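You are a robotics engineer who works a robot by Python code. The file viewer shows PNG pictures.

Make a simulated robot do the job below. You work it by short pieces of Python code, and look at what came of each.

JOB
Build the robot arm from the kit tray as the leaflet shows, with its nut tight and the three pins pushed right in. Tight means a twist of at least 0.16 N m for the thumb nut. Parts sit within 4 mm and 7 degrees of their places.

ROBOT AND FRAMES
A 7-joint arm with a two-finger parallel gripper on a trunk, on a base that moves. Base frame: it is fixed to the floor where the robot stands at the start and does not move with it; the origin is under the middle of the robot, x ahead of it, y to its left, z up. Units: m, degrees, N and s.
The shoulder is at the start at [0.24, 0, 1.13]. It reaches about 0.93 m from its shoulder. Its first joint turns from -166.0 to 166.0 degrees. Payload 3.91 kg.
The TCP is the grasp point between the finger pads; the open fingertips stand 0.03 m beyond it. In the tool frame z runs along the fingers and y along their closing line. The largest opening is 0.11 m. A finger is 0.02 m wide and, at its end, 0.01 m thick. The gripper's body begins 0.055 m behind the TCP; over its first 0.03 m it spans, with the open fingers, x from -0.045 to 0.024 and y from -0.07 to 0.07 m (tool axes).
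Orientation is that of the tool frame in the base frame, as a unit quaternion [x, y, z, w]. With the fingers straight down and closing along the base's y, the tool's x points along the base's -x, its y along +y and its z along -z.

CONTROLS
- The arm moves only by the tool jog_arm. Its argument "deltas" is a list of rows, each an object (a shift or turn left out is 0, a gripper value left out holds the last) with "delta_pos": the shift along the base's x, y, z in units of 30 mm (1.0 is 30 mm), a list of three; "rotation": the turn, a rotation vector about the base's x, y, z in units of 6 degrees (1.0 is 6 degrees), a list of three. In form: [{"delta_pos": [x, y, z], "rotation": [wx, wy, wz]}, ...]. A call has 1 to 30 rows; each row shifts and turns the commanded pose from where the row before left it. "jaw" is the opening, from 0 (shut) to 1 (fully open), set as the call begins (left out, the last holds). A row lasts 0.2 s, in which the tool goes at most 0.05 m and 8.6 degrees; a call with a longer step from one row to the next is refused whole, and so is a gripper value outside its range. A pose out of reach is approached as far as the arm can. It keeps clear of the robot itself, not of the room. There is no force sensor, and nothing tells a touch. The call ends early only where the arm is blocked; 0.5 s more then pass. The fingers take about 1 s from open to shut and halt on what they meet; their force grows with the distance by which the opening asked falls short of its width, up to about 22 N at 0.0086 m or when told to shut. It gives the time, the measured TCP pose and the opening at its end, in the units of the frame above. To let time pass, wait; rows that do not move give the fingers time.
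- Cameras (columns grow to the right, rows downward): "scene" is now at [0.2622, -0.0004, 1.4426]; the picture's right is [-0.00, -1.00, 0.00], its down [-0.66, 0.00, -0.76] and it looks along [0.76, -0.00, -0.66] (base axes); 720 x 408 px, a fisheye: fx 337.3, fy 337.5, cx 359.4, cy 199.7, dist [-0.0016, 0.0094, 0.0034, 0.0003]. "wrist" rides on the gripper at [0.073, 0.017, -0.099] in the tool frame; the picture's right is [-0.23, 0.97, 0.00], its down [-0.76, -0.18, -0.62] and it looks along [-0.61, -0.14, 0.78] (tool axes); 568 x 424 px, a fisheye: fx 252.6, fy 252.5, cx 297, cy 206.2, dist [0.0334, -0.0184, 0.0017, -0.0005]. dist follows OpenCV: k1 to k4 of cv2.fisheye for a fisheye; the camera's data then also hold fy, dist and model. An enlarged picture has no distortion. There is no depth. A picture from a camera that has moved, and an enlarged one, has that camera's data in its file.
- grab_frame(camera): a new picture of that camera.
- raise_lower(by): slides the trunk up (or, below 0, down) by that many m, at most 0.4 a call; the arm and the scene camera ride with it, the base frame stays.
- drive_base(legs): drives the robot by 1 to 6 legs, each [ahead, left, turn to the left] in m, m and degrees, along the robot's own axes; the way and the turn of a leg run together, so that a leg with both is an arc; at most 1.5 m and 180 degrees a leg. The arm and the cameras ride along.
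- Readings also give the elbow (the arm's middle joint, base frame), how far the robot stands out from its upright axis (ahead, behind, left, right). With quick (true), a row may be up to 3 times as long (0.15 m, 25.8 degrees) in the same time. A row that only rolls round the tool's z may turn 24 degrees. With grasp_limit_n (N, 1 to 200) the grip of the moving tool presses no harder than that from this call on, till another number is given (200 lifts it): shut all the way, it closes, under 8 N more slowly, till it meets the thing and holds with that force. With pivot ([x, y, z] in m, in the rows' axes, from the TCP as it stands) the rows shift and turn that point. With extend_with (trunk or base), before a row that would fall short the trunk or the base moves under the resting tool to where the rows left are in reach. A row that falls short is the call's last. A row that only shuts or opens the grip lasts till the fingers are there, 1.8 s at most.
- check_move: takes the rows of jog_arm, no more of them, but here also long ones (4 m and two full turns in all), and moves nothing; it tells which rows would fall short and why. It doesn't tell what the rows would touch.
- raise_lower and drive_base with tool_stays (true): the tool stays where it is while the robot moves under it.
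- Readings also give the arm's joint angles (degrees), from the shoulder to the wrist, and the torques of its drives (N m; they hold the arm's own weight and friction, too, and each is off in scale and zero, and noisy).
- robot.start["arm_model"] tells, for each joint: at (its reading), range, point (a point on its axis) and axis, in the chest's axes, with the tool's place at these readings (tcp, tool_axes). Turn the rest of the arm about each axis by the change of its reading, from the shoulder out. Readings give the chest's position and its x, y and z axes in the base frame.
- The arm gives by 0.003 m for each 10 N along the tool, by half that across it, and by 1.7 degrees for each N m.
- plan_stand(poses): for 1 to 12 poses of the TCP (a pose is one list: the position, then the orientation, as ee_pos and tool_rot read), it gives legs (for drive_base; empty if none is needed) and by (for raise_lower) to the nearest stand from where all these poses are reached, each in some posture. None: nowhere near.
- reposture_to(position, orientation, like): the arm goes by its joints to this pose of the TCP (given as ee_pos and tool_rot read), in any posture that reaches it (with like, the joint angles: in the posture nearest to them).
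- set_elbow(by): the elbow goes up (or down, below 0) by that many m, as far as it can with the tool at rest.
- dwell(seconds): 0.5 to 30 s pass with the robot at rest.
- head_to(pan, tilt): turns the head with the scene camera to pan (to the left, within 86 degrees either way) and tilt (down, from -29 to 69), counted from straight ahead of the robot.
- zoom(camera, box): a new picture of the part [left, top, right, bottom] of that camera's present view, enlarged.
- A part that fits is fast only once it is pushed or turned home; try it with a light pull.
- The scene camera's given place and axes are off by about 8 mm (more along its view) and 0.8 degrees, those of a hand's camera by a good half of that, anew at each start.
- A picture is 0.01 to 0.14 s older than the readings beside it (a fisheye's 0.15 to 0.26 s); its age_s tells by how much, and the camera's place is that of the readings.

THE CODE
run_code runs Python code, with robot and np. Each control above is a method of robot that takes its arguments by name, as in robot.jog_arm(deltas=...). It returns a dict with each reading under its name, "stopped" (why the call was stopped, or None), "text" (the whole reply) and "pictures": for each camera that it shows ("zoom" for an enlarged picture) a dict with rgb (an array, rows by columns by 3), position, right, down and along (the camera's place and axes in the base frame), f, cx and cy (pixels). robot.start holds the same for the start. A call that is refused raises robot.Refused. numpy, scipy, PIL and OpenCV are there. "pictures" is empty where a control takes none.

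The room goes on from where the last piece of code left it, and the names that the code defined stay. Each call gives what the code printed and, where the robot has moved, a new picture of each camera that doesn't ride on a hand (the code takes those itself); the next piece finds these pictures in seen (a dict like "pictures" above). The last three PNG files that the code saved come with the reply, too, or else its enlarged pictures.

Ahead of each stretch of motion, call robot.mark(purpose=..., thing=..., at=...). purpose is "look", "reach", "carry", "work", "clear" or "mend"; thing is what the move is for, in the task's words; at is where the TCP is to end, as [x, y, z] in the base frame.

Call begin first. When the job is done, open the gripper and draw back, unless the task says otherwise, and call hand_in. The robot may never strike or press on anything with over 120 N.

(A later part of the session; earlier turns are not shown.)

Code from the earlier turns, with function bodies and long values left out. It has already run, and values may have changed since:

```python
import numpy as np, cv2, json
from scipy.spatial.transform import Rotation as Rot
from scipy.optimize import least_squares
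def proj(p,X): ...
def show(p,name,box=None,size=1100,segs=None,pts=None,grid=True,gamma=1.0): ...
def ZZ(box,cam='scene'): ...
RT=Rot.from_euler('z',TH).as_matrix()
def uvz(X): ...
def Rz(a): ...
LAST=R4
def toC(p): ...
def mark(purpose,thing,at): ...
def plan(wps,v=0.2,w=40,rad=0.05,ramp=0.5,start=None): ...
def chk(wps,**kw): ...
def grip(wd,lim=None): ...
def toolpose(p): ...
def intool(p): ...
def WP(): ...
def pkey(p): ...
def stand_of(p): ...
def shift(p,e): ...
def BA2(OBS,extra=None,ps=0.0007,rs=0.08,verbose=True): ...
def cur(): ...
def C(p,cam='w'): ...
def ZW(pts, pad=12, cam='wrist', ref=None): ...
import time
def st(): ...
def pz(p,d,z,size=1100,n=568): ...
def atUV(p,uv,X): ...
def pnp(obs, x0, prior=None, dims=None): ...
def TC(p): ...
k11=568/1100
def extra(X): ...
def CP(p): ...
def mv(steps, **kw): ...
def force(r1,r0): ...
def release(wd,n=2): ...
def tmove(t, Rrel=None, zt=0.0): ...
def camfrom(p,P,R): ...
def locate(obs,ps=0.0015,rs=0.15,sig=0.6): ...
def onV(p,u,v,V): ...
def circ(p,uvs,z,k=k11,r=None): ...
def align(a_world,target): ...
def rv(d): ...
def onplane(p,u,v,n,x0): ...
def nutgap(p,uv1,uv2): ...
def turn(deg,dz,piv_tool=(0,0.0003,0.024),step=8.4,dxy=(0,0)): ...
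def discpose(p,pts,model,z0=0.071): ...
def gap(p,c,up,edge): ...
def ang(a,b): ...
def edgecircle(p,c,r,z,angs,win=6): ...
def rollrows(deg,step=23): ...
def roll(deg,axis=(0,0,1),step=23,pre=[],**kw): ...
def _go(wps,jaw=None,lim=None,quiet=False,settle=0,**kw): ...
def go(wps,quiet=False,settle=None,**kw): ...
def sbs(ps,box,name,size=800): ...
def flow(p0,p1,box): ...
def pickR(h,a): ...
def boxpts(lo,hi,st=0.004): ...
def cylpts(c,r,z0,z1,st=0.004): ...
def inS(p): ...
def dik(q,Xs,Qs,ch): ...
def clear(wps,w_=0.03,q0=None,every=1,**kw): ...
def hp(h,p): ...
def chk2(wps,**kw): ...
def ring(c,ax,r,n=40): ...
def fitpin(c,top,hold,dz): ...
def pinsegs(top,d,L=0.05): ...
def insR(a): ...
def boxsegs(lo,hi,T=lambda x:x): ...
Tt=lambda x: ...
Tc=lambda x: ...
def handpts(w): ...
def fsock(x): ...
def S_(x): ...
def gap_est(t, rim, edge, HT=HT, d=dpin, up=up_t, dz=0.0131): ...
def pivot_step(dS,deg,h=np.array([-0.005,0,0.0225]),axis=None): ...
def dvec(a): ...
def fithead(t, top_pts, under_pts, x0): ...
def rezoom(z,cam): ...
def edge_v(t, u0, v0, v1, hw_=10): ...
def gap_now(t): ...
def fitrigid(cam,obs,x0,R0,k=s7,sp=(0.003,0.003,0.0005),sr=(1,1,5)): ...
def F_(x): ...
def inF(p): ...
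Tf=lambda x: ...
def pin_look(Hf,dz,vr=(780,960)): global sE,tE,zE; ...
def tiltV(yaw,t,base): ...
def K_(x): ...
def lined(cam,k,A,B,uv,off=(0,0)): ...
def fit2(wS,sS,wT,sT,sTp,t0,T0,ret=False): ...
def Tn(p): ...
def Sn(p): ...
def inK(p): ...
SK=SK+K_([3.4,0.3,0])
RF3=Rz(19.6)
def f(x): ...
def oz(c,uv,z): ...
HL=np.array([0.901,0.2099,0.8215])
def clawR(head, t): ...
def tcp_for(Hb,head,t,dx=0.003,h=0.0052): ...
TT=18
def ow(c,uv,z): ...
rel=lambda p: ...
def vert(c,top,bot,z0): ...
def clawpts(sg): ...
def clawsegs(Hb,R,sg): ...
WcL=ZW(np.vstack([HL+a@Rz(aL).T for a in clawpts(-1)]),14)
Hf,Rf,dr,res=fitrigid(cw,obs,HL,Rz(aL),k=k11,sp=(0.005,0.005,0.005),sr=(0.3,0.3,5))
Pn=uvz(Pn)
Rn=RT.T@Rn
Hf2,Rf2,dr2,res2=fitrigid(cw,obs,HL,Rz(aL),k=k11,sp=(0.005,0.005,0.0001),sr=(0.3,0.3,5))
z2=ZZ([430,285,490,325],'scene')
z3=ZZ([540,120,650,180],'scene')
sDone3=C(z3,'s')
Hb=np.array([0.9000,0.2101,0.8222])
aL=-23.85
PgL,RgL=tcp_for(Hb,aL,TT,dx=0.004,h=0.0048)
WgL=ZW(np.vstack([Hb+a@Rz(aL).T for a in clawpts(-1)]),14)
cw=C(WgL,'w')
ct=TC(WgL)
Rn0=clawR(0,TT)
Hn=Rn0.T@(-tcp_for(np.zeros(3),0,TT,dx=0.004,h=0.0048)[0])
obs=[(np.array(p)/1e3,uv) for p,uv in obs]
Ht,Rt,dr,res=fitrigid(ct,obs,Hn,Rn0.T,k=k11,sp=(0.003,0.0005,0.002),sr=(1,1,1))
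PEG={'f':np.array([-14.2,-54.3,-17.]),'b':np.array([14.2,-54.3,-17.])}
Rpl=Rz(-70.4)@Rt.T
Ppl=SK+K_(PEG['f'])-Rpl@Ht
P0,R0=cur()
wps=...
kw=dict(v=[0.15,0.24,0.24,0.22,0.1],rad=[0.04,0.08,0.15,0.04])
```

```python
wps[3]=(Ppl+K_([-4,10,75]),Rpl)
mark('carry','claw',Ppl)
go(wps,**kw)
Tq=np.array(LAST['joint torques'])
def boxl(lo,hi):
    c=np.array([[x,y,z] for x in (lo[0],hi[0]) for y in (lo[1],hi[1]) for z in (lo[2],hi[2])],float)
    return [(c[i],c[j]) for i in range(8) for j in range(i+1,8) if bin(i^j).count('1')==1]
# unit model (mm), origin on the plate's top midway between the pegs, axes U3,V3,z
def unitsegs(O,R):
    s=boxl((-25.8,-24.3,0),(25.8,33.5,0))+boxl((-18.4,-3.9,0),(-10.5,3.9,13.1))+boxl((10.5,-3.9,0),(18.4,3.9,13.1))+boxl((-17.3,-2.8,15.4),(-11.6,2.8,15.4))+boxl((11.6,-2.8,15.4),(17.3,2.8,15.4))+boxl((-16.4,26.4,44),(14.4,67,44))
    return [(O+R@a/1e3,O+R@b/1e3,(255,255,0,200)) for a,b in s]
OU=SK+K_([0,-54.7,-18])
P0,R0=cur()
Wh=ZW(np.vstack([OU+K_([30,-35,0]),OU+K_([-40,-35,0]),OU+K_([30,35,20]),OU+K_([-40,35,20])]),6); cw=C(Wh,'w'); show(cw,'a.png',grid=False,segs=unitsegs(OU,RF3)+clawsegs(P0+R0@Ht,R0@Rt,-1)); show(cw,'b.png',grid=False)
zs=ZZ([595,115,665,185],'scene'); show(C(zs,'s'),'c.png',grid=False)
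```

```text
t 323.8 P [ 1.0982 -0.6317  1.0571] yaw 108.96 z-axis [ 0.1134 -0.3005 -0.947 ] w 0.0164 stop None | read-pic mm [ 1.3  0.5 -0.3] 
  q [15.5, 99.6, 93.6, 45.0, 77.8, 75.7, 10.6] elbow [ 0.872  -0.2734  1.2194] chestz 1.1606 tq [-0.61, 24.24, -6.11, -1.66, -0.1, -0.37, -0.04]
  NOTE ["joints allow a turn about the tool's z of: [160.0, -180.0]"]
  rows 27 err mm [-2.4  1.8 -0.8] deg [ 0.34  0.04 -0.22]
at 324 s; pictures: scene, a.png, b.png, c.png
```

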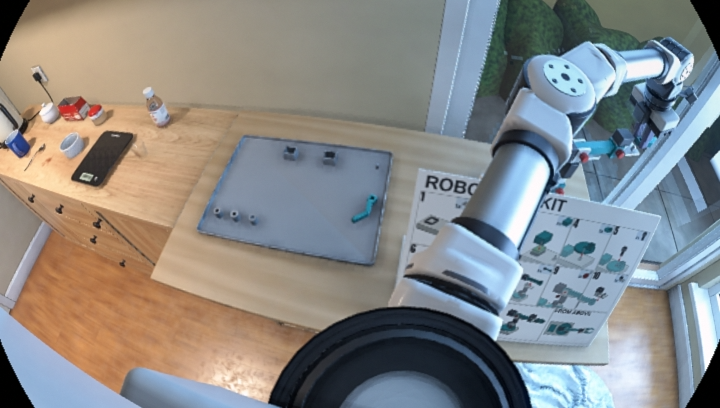

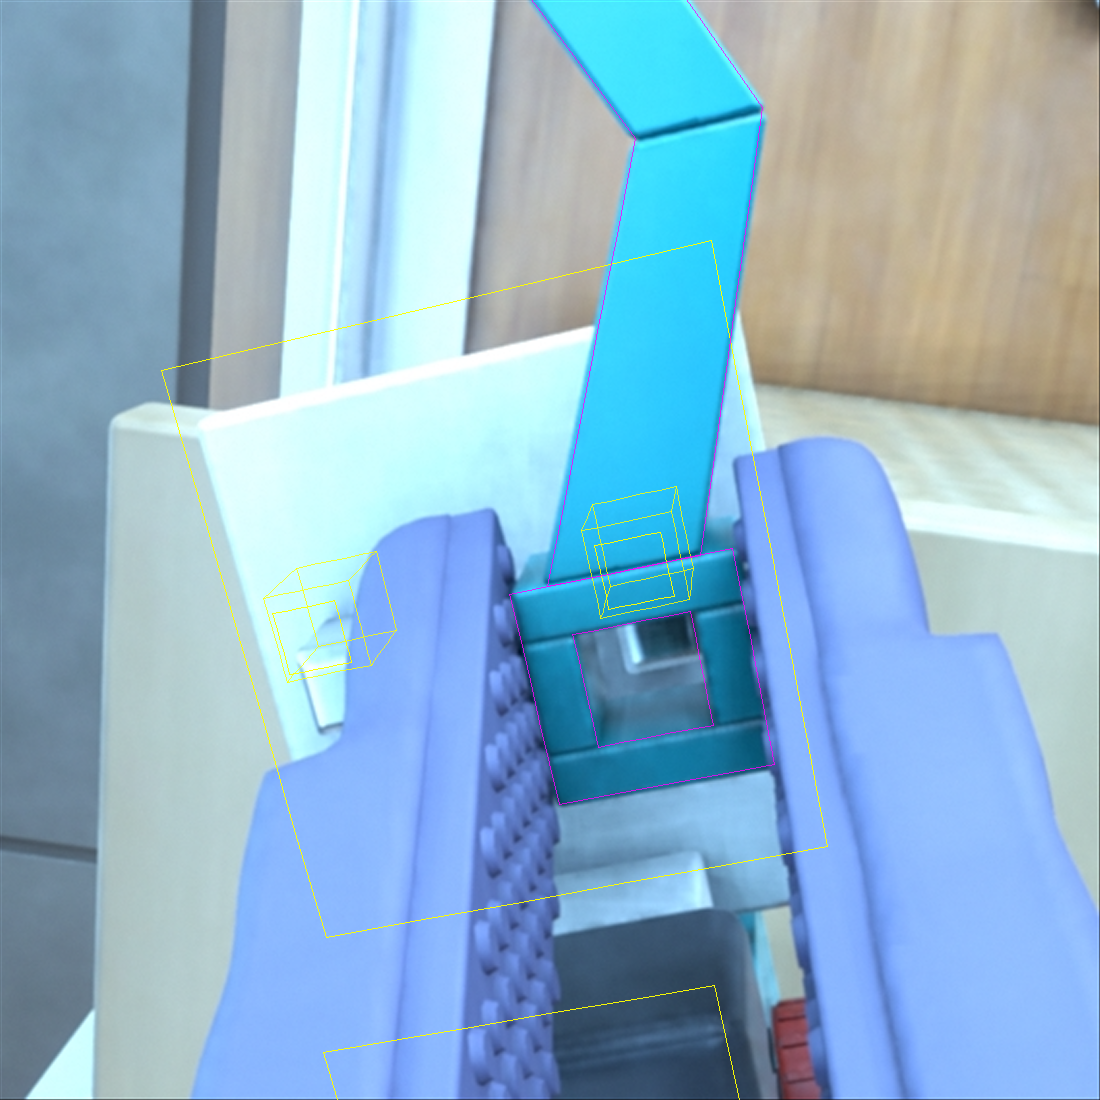

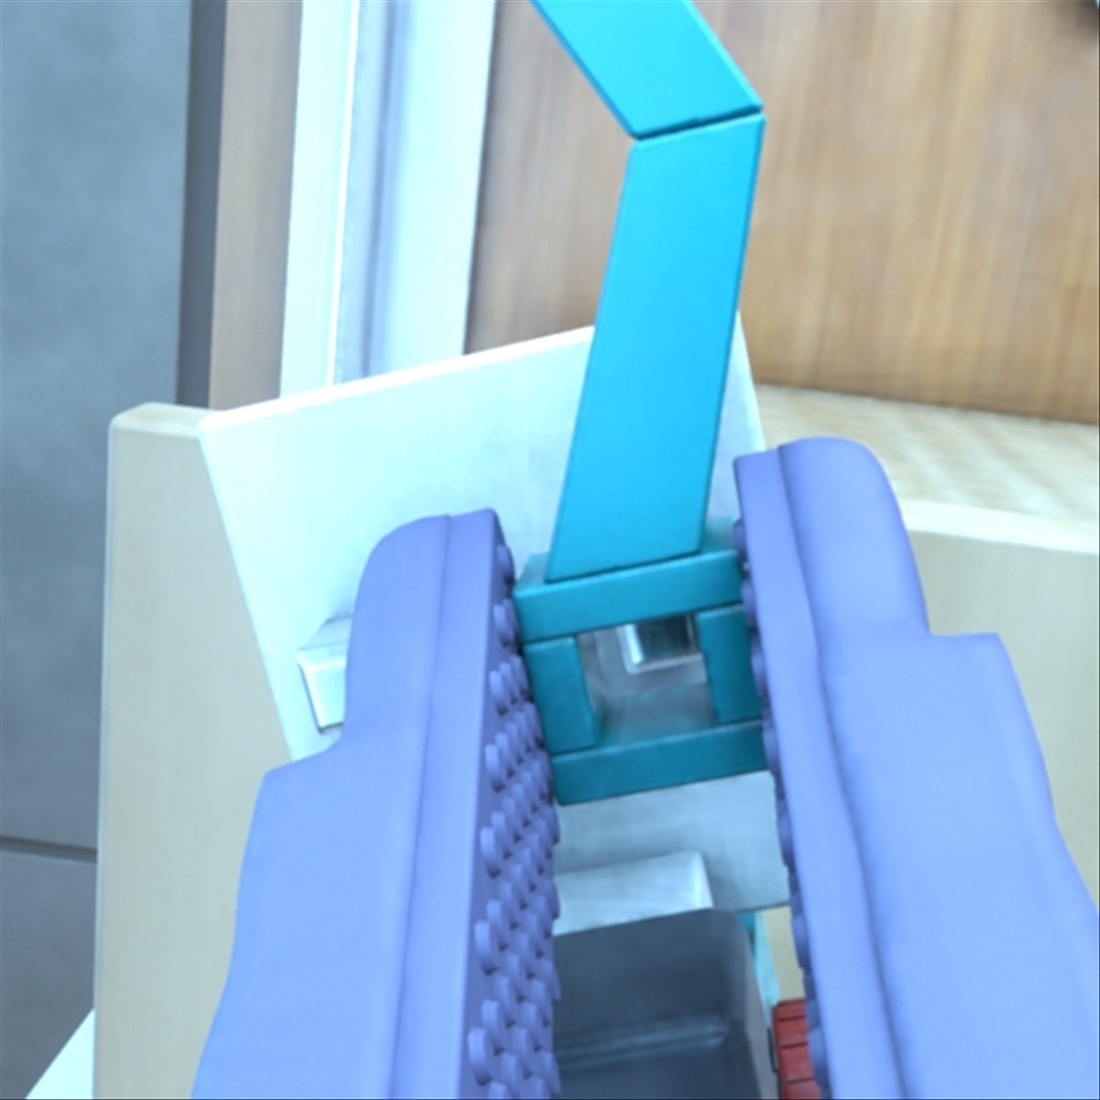

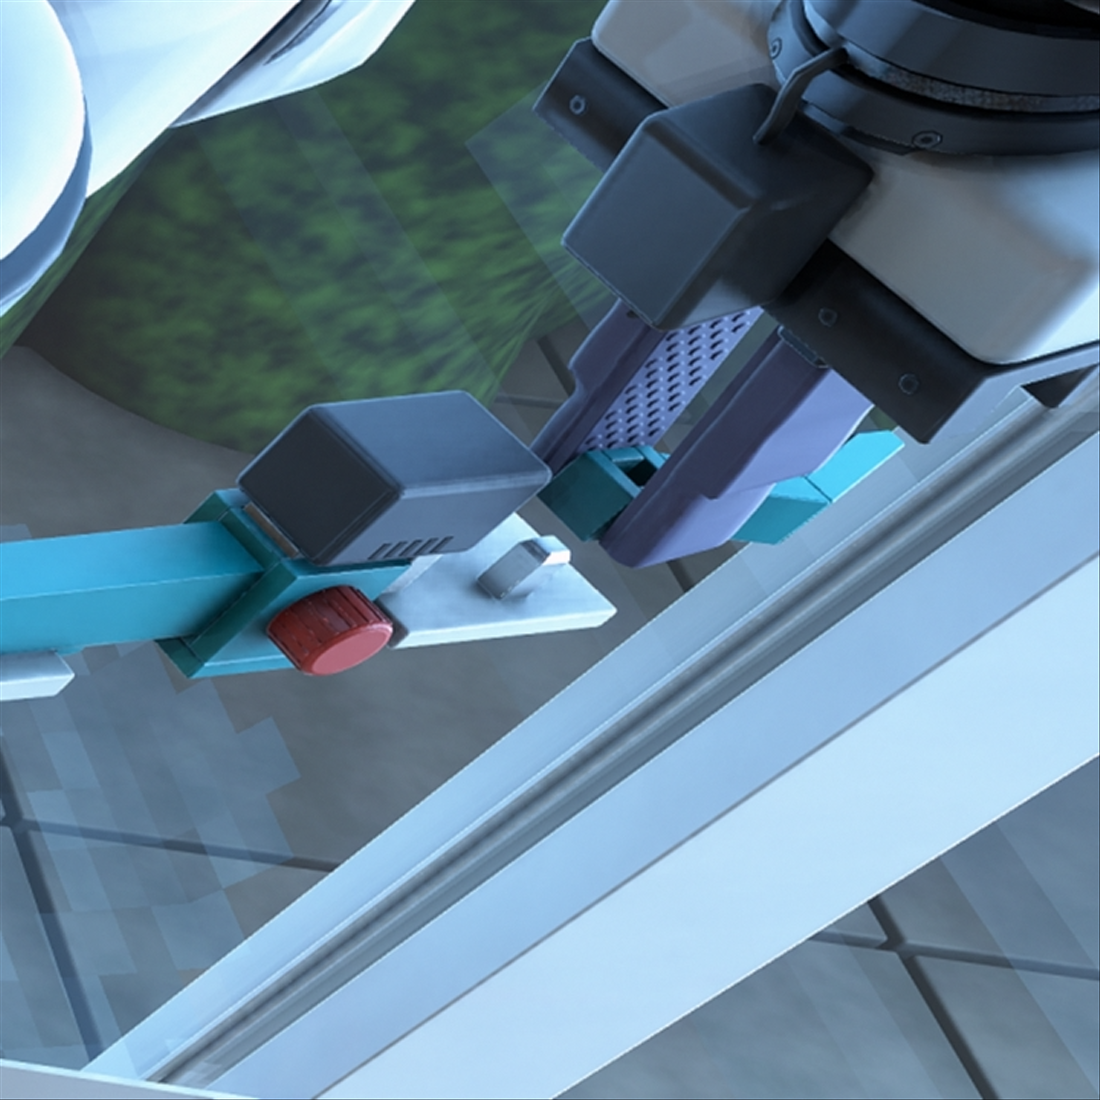

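```python
Hc=P0+R0@Ht; Rc=R0@Rt
cf=C(WP(),'w'); uv=proj(cf,[Hc+[0,0,0.006]])[0]; print(uv)
Wh2=ZZ([uv[0]-35,uv[1]-35,uv[0]+35,uv[1]+35],'wrist'); cw2=C(Wh2,'w'); show(cw2,'a.png',grid=False,gamma=0.8)
cs=C(zs,'s'); show(cs,'b.png',box=[290,260,610,450],grid=True)
```

```text
[309.1383 181.6214]
at 324 s; pictures: a.png, b.png
```

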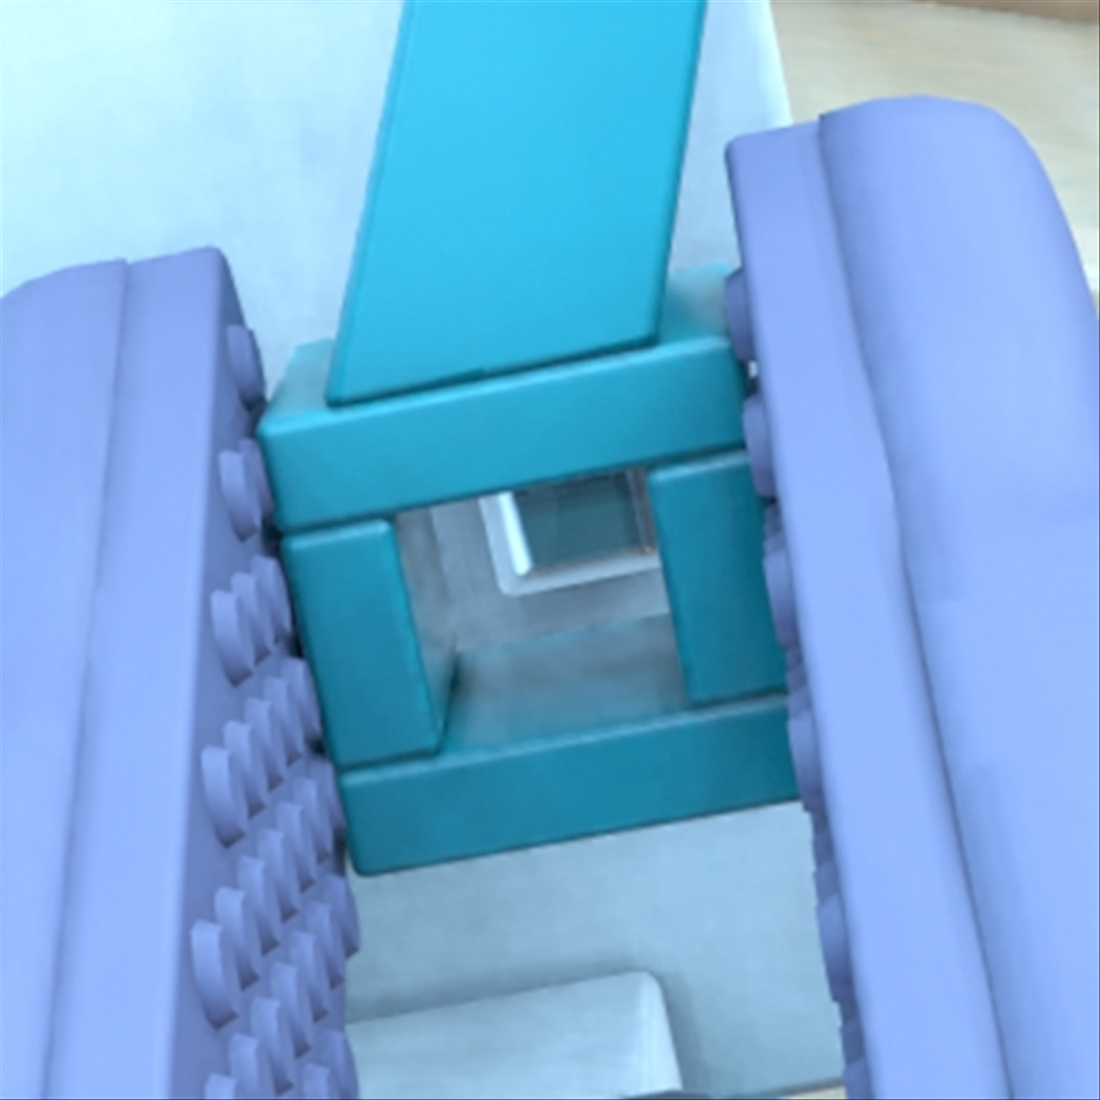

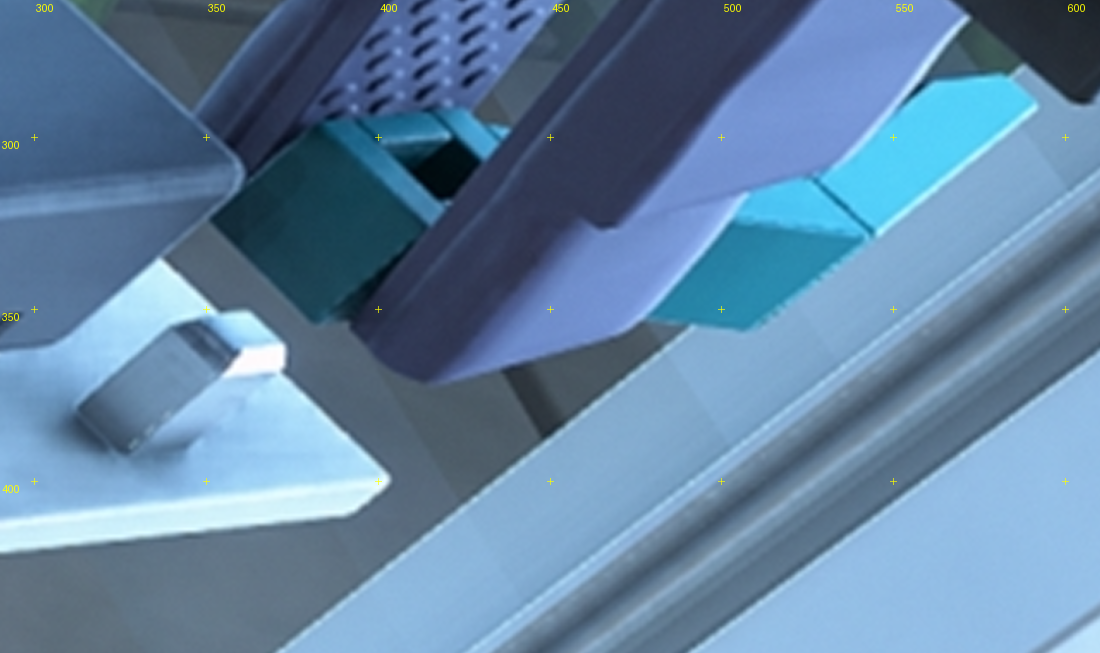

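```python
def sp_(u,v): return (290+u/3.4375,260+v/3.4375)
def jointfit(obsC,obsU,linU,Hc,Rc,OU,RU_,cs):
    # obs: (cam,k,model mm,uv); the scene camera gets a free 2D offset
    def un(x):
        return Hc+x[0:3]/1e3,Rot.from_rotvec(np.radians(x[3:6])).as_matrix()@Rc,OU+x[6:9]/1e3,Rot.from_rotvec(np.radians(x[9:12])).as_matrix()@RU_,1+x[12]/100
    def f(x):
        H,R,O,Ru,s=un(x); r=[]
        for cam,k,p,uv in obsC: r+=list((proj(cam,[H+R@np.array(p)/1e3])[0]/k+(x[13:15] if cam is cs else 0)-uv)/(0.8 if cam is cs else 2))
        for cam,k,p,uv in obsU: r+=list((proj(cam,[O+s*Ru@np.array(p)/1e3])[0]/k+(x[13:15] if cam is cs else 0)-uv)/(0.8 if cam is cs else 2))
        for cam,k,a,b,uv in linU: r.append(lined(cam,k,O+s*Ru@np.array(a)/1e3,O+s*Ru@np.array(b)/1e3,uv)/2)
        return np.r_[r,x[0:3]/1.0,x[3:6]/0.7,x[6:9]/10,x[9:12]/np.array([1,1,5]),x[12]/3,x[13:15]/30]
    so=least_squares(f,np.zeros(15)); print('x',so.x.round(2)); print('res',so.fun[:-15].round(1)); return un(so.x)
obsC=[(cs,1,p,sp_(*uv)) for p,uv in [((-8.1,8.1,0),(211,218)),((-8.1,-8.1,0),(315,324)),((-8.1,8.1,13),(325,120)),((36,-15.4,13),(873,236)),((36,-15.4,0.5),(750,331)),((68.2,0,13),(1038,104)),((68.2,4.8,13),(1004,73))]]
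obsC+=[(cw2,k11,p,uv) for p,uv in [((-4.25,4.25,13),(441,755)),((-4.25,-4.25,13),(692,704)),((4.25,4.25,13),(394,514)),((4.25,-4.25,13),(644,466)),((-4.25,4.25,0),(457,650)),((-8.1,8.1,13),(355,878)),((8.1,8.1,13),(257,424)),((8.1,8.1,0),(295,345))]]
obsC+=[(cw,k11,p,uv) for p,uv in [((36,-15.4,13),(765,110)),((36,-7,13),(635,141))]]
obsU=[(cs,1,p,sp_(*uv)) for p,uv in [((-10.5,3.9,0),(76,411)),((-18.4,3.9,0),(124,456)),((-10.5,3.9,13.1),(170,326)),((-18.4,3.9,13.1),(222,376)),((-11.6,2.8,15.4),(203,316)),((-17.3,2.8,15.4),(240,349)),((-17.3,-2.8,15.4),(286,345)),((-11.6,-2.8,15.4),(247,311)),((-25.8,-24.3,0),(391,478))]]
obsU+=[(cw2,k11,p,uv) for p,uv in [((-10.5,3.9,13.1),(503,597))]]
obsU+=[(cw,k11,p,uv) for p,uv in [((25.8,-24.3,0),(198,425)),((18.4,-3.9,13.1),(297,655)),((18.4,3.9,13.1),(322,735)),((18.4,-3.9,0),(327,619))]]
linU=[(cw,k11,(25.8,-24.3,0),(-25.8,-24.3,0),(592,326)),(cw,k11,(-25.8,-24.3,0),(-25.8,33.5,0),(739,315)),(cw,k11,(-25.8,-24.3,0),(-25.8,33.5,0),(765,448)),(cw,k11,(25.8,33.5,0),(-25.8,33.5,0),(785,905)),(cw,k11,(25.8,-24.3,0),(25.8,33.5,0),(290,760))]
H,R,O,Ru,s=jointfit(obsC,obsU,linU,Hc,Rc,OU,RF3,cs)
pg=O+s*Ru@np.array([-14.45,0,0])/1e3
print('peg base - hub bottom (U3,V3,z) mm',((pg-H)@RF3*1e3).round(2),'rot',np.degrees(Rot.from_matrix(Ru@Rz(-90)@R.T).as_rotvec()).round(2))
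def unitsegs(O,R,s=1): 
    sg=boxl((-25.8,-24.3,0),(25.8,33.5,0))+boxl((-18.4,-3.9,0),(-10.5,3.9,13.1))+boxl((10.5,-3.9,0),(18.4,3.9,13.1))+boxl((-17.3,-2.8,15.4),(-11.6,2.8,15.4))+boxl((11.6,-2.8,15.4),(17.3,2.8,15.4))
    return [(O+s*R@a/1e3,O+s*R@b/1e3,(255,255,0,200)) for a,b in sg]
show(cw,'a.png',grid=False,segs=unitsegs(O,Ru,s)+clawsegs(H,R,-1)); show(cw2,'b.png',grid=False,segs=unitsegs(O,Ru,s)+clawsegs(H,R,-1))
```

```text
x [ 0.07 -0.16  0.48 -0.09 -1.   -0.11 -3.52  3.56  3.95  0.05  0.4   0.3  -2.78 10.27 -5.73]
res [-0.4 -1.3  0.7 -0.8 -3.   1.3 -0.2  1.7  2.7 -1.3  1.1  1.7  0.6  1.6  1.8 -2.1 -2.7  0.1 -1.   0.8 -2.8 -0.   2.6 -0.2  2.8 -1.9 -0.3  2.4 -2.3
  3.9  0.7 -2.2  2.1 -2.5 -1.8 -0.9 -1.1  0.6 -0.5 -0.8 -0.6 -1.1 -0.2 -0.6 -0.1  0.4 -0.  -0.   0.5 -0.6  2.4  0.2  0.9 -2.  -1.7  1.  -0.3 -0.8
 -1.2 -0.   0.3  0.4 -3.6  0.6  0.5  0.4  0.9]
peg base - hub bottom (U3,V3,z) mm [ -0.37   1.59 -24.59] rot [-0.2   1.36  0.64]
at 324 s; pictures: a.png, b.png
```

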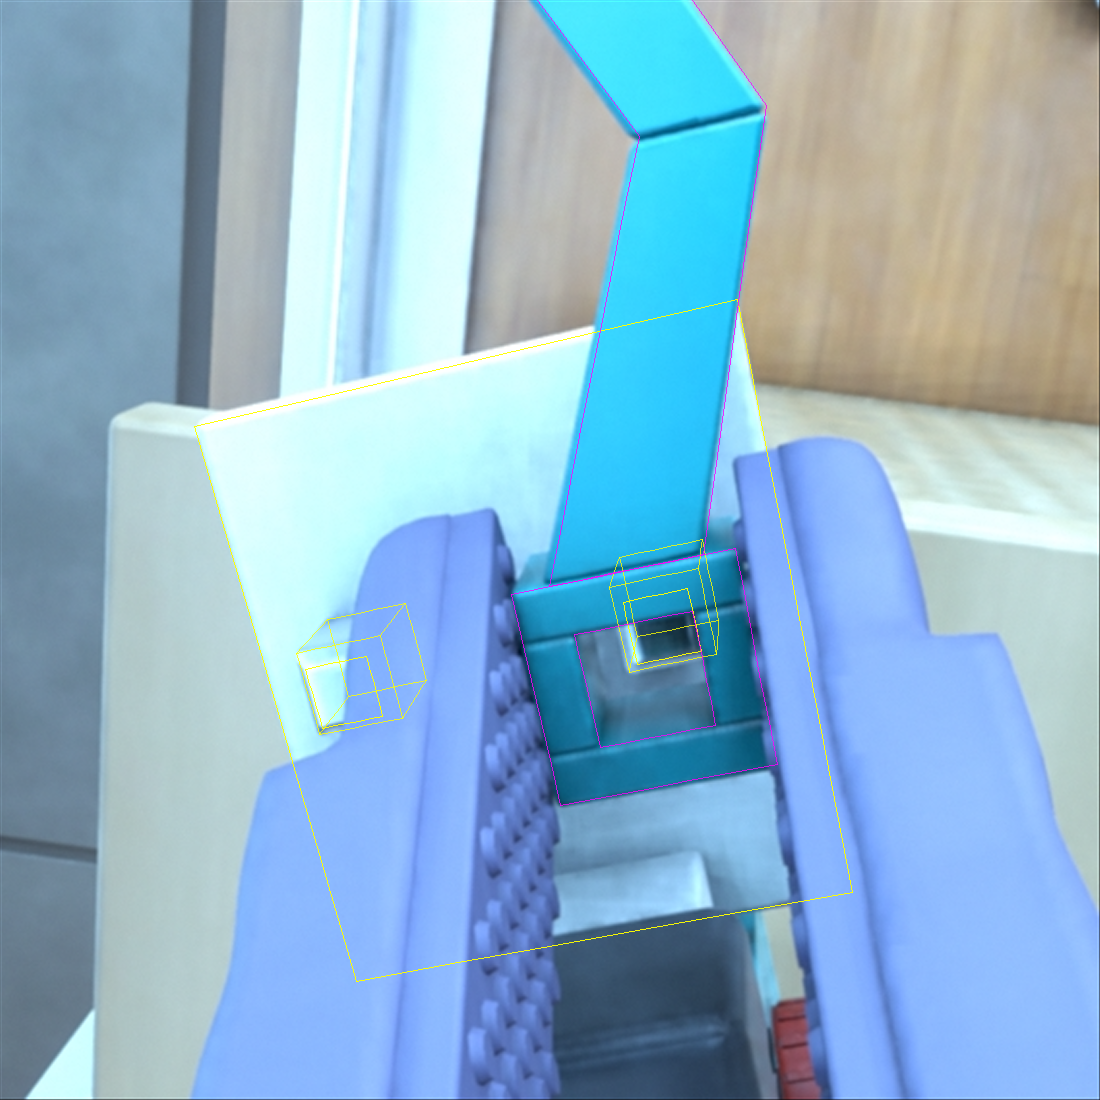

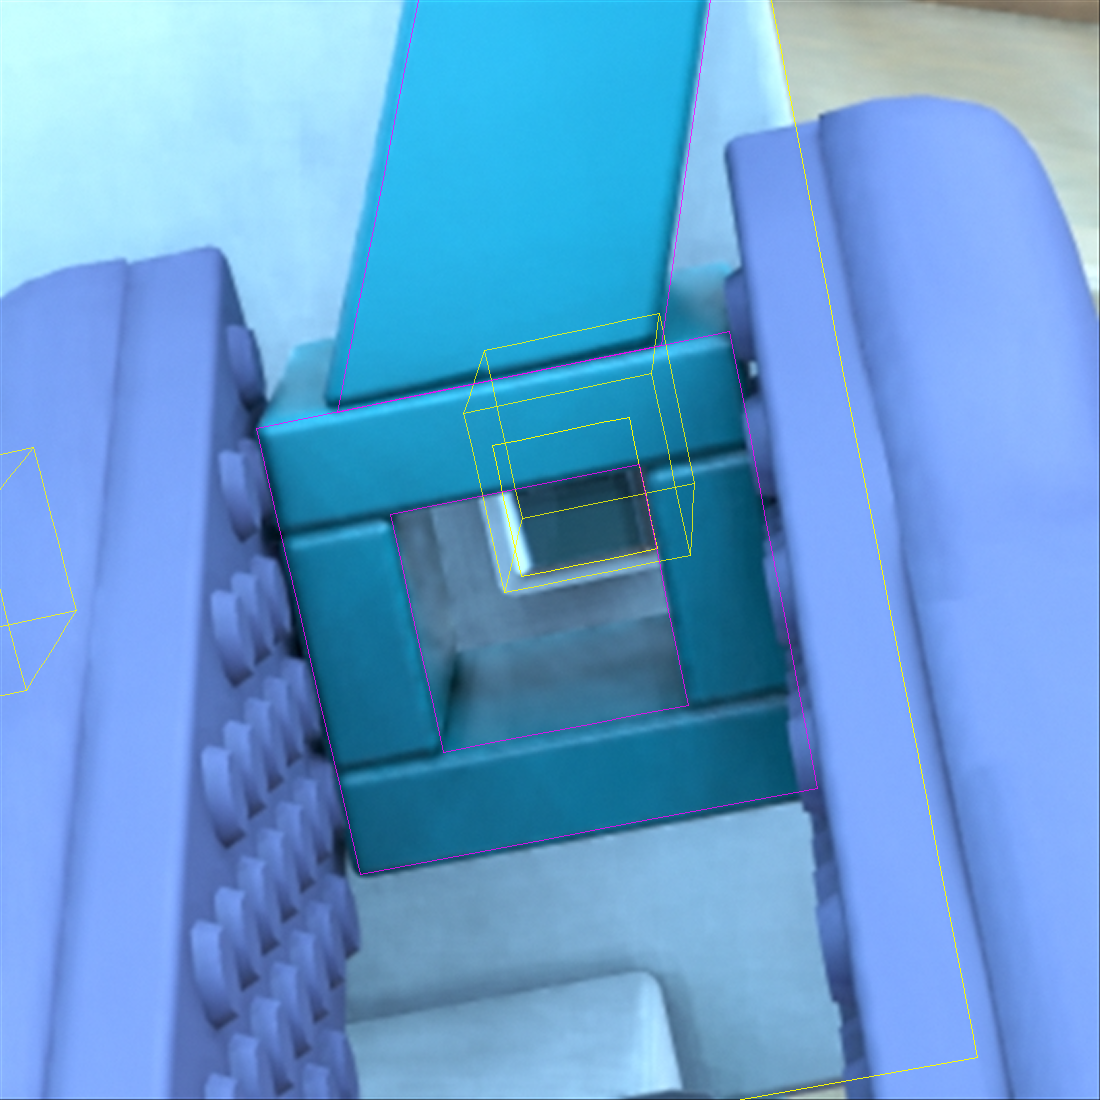

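```python
dl=K_([-0.35,1.55,0])
mark('carry','claw',P0+dl+[0,0,-0.0246])
mv([(dl+[0,0,-0.005],[0,0.3,0.5]),(dl+[0,0,-0.016],[0,0.3,0.5])],v=[0.03,0.02],rad=0.002)
print(force(LAST,Tq))
Wh3=ZZ([235,105,385,255],'wrist'); c3=C(Wh3,'w'); show(c3,'a.png',grid=False,gamma=0.8)
zs3=ZZ([595,115,665,185],'scene'); cs3=C(zs3,'s'); show(cs3,'b.png',box=[150,230,610,470],grid=True)
```

```text
t 325.9 P [ 1.0988 -0.6319  1.0401] yaw 109.56 z-axis [ 0.1162 -0.2982 -0.9474] w 0.0164 stop None | read-pic mm [-0.3  1.3  0.4] 
  q [14.9, 98.5, 94.3, 46.5, 78.5, 74.1, 9.3] elbow [ 0.8729 -0.2712  1.2112] chestz 1.1606 tq [-0.52, 23.77, -6.37, -1.43, -0.1, -0.45, -0.03]
  NOTE ["joints allow a turn about the tool's z of: [160.0, -180.0]"]
  rows 7 err mm [ 1.5 -1.5 -1. ] deg [ 0.07 -0.28  0.1 ]
[ 0.19  0.19  0.51  0.08  0.07 -0.  ]
at 326 s; pictures: scene, a.png, b.png
```

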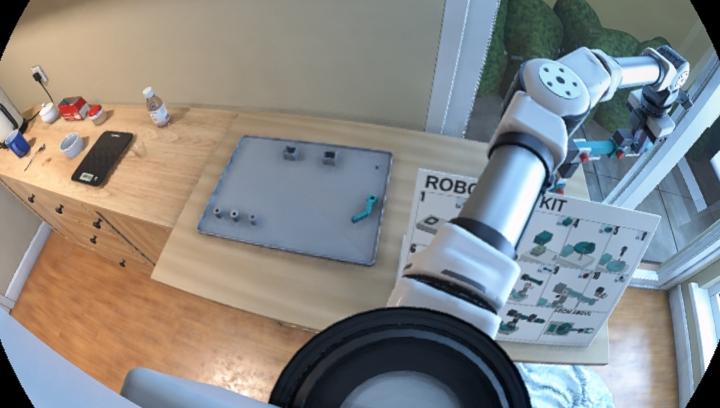

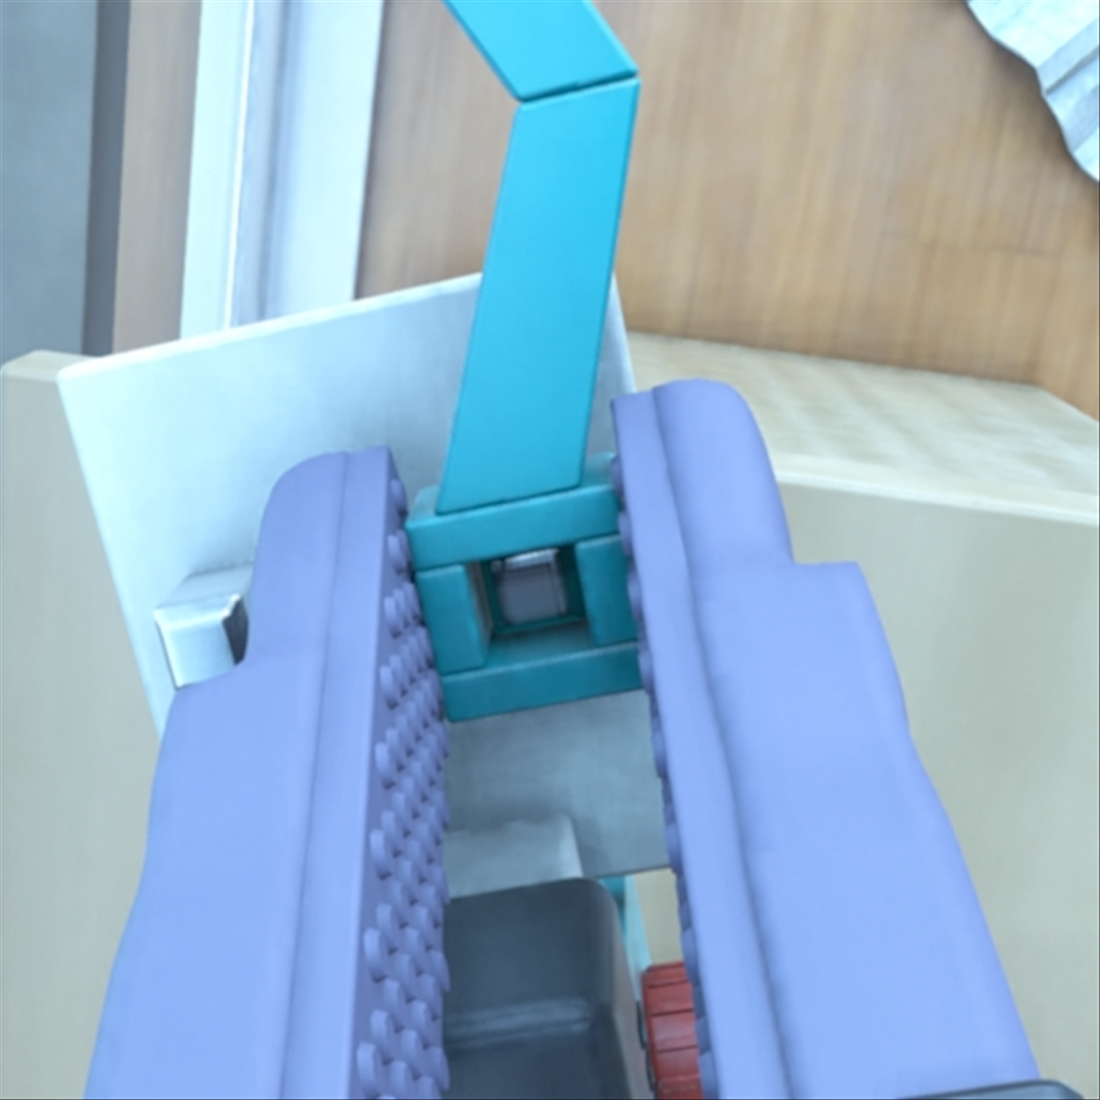

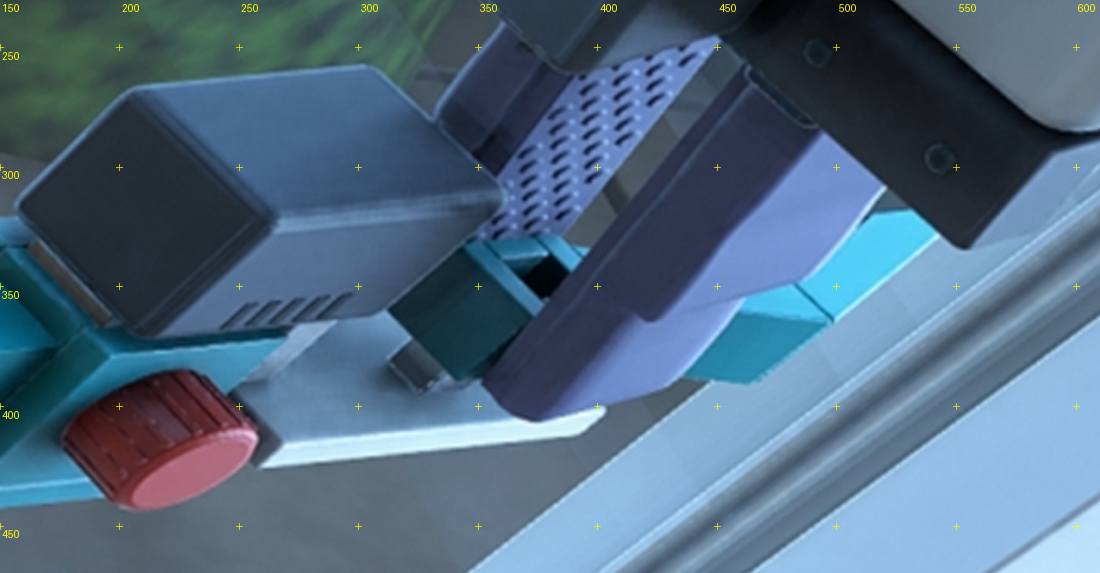

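```python
P0,R0=cur()
mark('work','claw',P0+[0,0,-0.0095])
mv([([0,0,-0.0095],None)],v=0.015)
print(force(LAST,Tq))
Wh4=ZZ([235,105,385,255],'wrist'); c4=C(Wh4,'w'); show(c4,'a.png',grid=False,gamma=0.8)
zs4=ZZ([595,115,665,185],'scene'); cs4=C(zs4,'s'); show(cs4,'b.png',box=[150,230,610,470],grid=True)
print(flow(cs3,cs4,[160,255,300,360]),flow(cs,cs4,[160,255,300,360]))
```

```text
t 327.8 P [ 1.0986 -0.6318  1.032 ] yaw 109.53 z-axis [ 0.116  -0.2989 -0.9472] w 0.0164 stop None | read-pic mm [0.4 1.7 0.3] 
  q [14.4, 97.9, 94.6, 47.5, 78.9, 73.3, 8.8] elbow [ 0.8723 -0.2679  1.2051] chestz 1.1606 tq [-1.29, 22.41, -5.81, -1.49, 0.04, -0.09, 0.02]
  NOTE ["joints allow a turn about the tool's z of: [160.0, -180.0]"]
  rows 6 err mm [-0.3  0.1  1.4] deg [-0.04  0.01 -0.03]
[ 0.38 -1.36  2.21  0.11  0.09  0.05]
[0.0295 2.4827] [1.8039 3.6322]
at 328 s; pictures: scene, a.png, b.png
```

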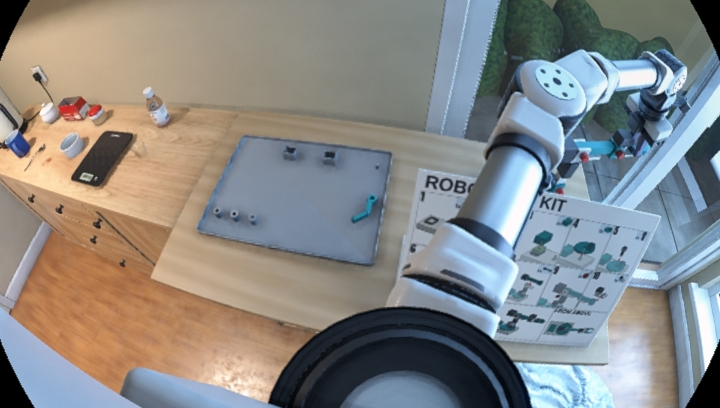

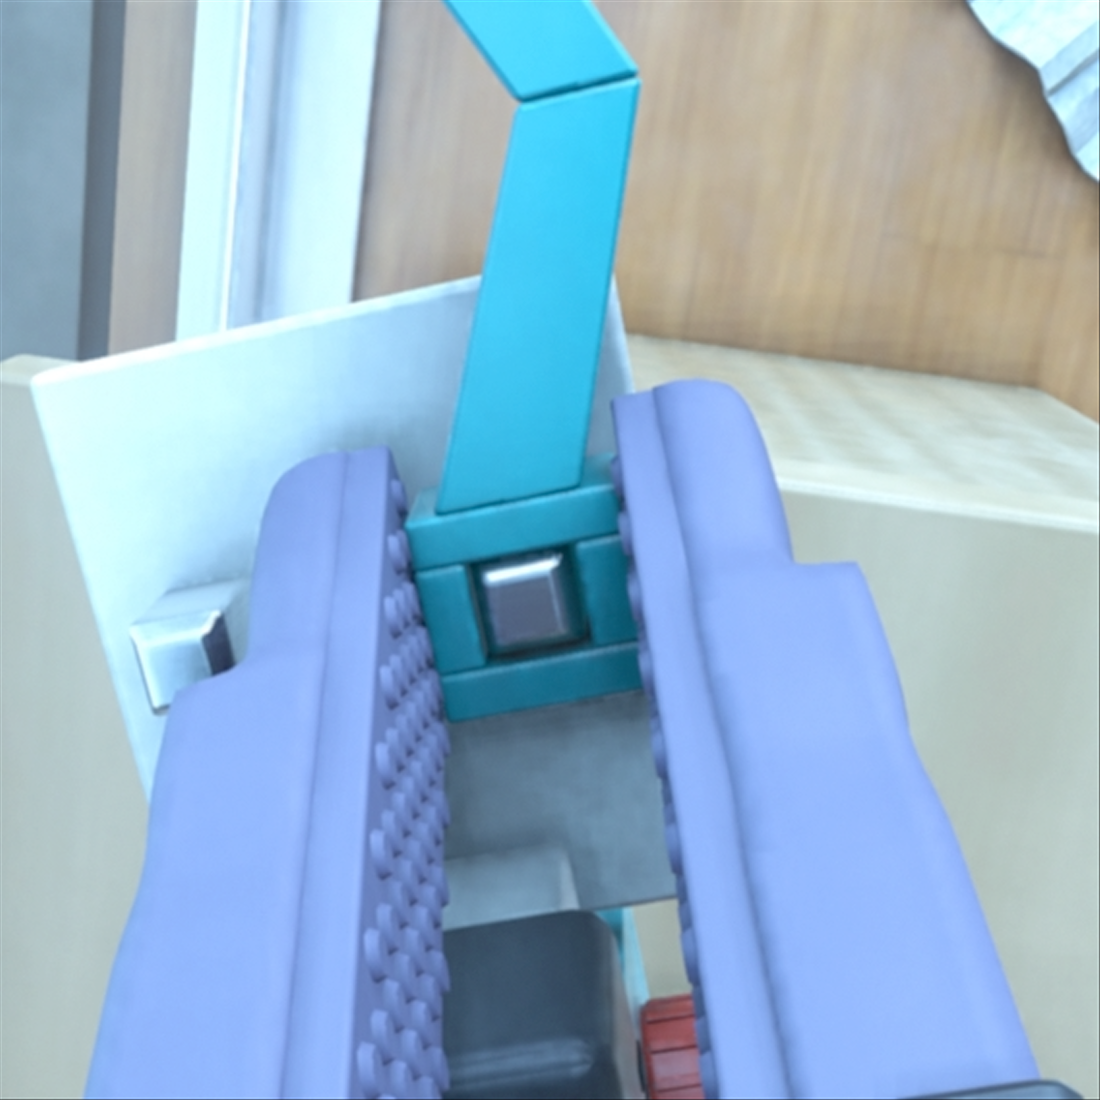

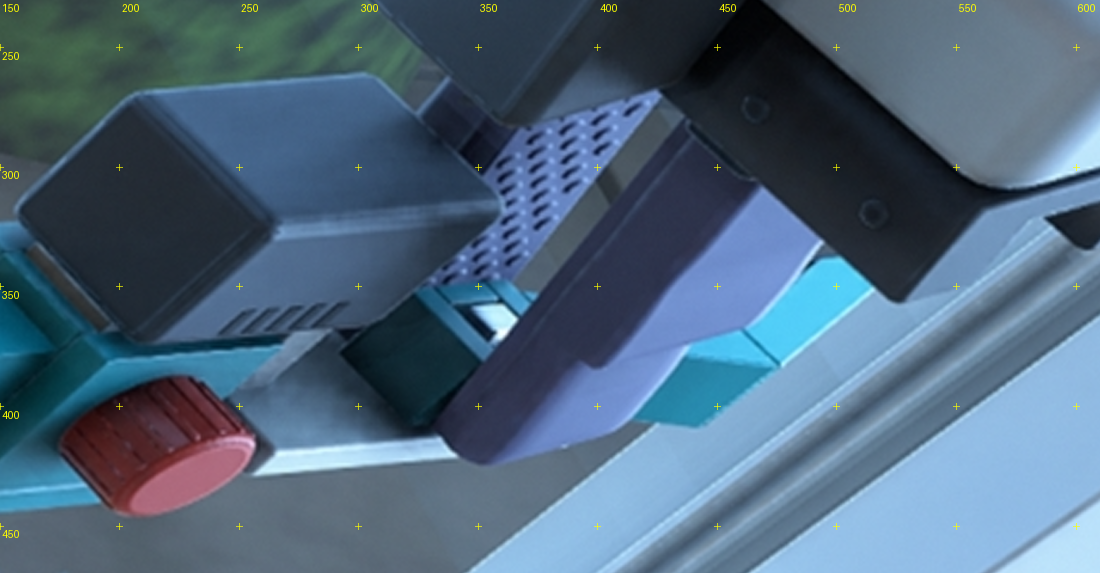

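```python
zs5=ZZ([612,140,642,170],'scene'); cs5=C(zs5,'s'); show(cs5,'b.png',box=[200,200,520,520],grid=True,gamma=0.75)
Wh5=ZZ([274,146,344,216],'wrist'); c5=C(Wh5,'w'); show(c5,'a.png',grid=False,gamma=0.8)
def relfit(cam,obsU,linU,H,R,s=0.972):
    # unit pose given the claw's; returns the front/back peg base in the claw's frame
    Ru0=R@Rz(90)
    def un(x): return H+x[:3]/1e3,Rot.from_rotvec(np.radians(x[3:])).as_matrix()@Ru0
    def f(x):
        O,Ru=un(x); r=[]
        for p,uv in obsU: r+=list((proj(cam,[O+s*Ru@np.array(p)/1e3])[0]/k11-uv)/1.5)
        for a,b,uv in linU: r.append(lined(cam,k11,O+s*Ru@np.array(a)/1e3,O+s*Ru@np.array(b)/1e3,uv)/1.5)
        return np.r_[r,x[3:]/np.array([.7,.7,3])]
    so=least_squares(f,np.r_[10,0,0,0,0,0.]); O,Ru=un(so.x); print('res',so.fun.round(1),'rot',so.x[3:].round(2))
    return [((O+s*Ru@np.array([u,0,0])/1e3-H)@R*1e3).round(2) for u in (-14.45,14.45)]
Ph,Rh=toolpose(Wh); Ph=uvz(Ph); Rh=RT.T@Rh
Ht2=Rh.T@(H-Ph); Rt2=Rh.T@R
A_=(25.8,-24.3,0);B_=(-25.8,-24.3,0);C_=(-25.8,33.5,0);D_=(25.8,33.5,0)
for Wx,cx_,ob,li in ((Wh3,c3,[(A_,(58,372)),((18.4,-3.9,13.1),(152,612))],[(A_,B_,(480,273)),(B_,C_,(616,285)),(B_,C_,(635,388)),(D_,C_,(668,868)),(A_,D_,(161,735))]),(Wh4,c4,[(A_,(31,378)),((18.4,-3.9,13.1),(128,632))],[(A_,B_,(479,276)),(B_,C_,(615,285)),(B_,C_,(635,388)),(D_,C_,(674,897)),(A_,D_,(148,800))])):
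    Px,Rx_=toolpose(Wx); Px=uvz(Px); Rx_=RT.T@Rx_
    print(relfit(cx_,ob,li,Px+Rx_@Ht2,Rx_@Rt2))
```

```text
res [-2.5  1.9  0.  -2.4 -2.3  0.9  1.4  1.5 -0.2 -0.1  3.4  0.1] rot [-0.07  2.36  0.41]
[array([-0.06, -0.31, -8.05]), array([-0.26, 27.76, -9.15])]
res [-3.2  2.  -0.1 -2.9 -2.5  1.4  0.7  1.   0.8  0.1  2.7 -0. ] rot [ 0.1   1.88 -0.  ]
[array([ 0.15, -0.1 , -0.87]), array([ 0.15, 27.98, -1.72])]
at 328 s; pictures: b.png, a.png
```

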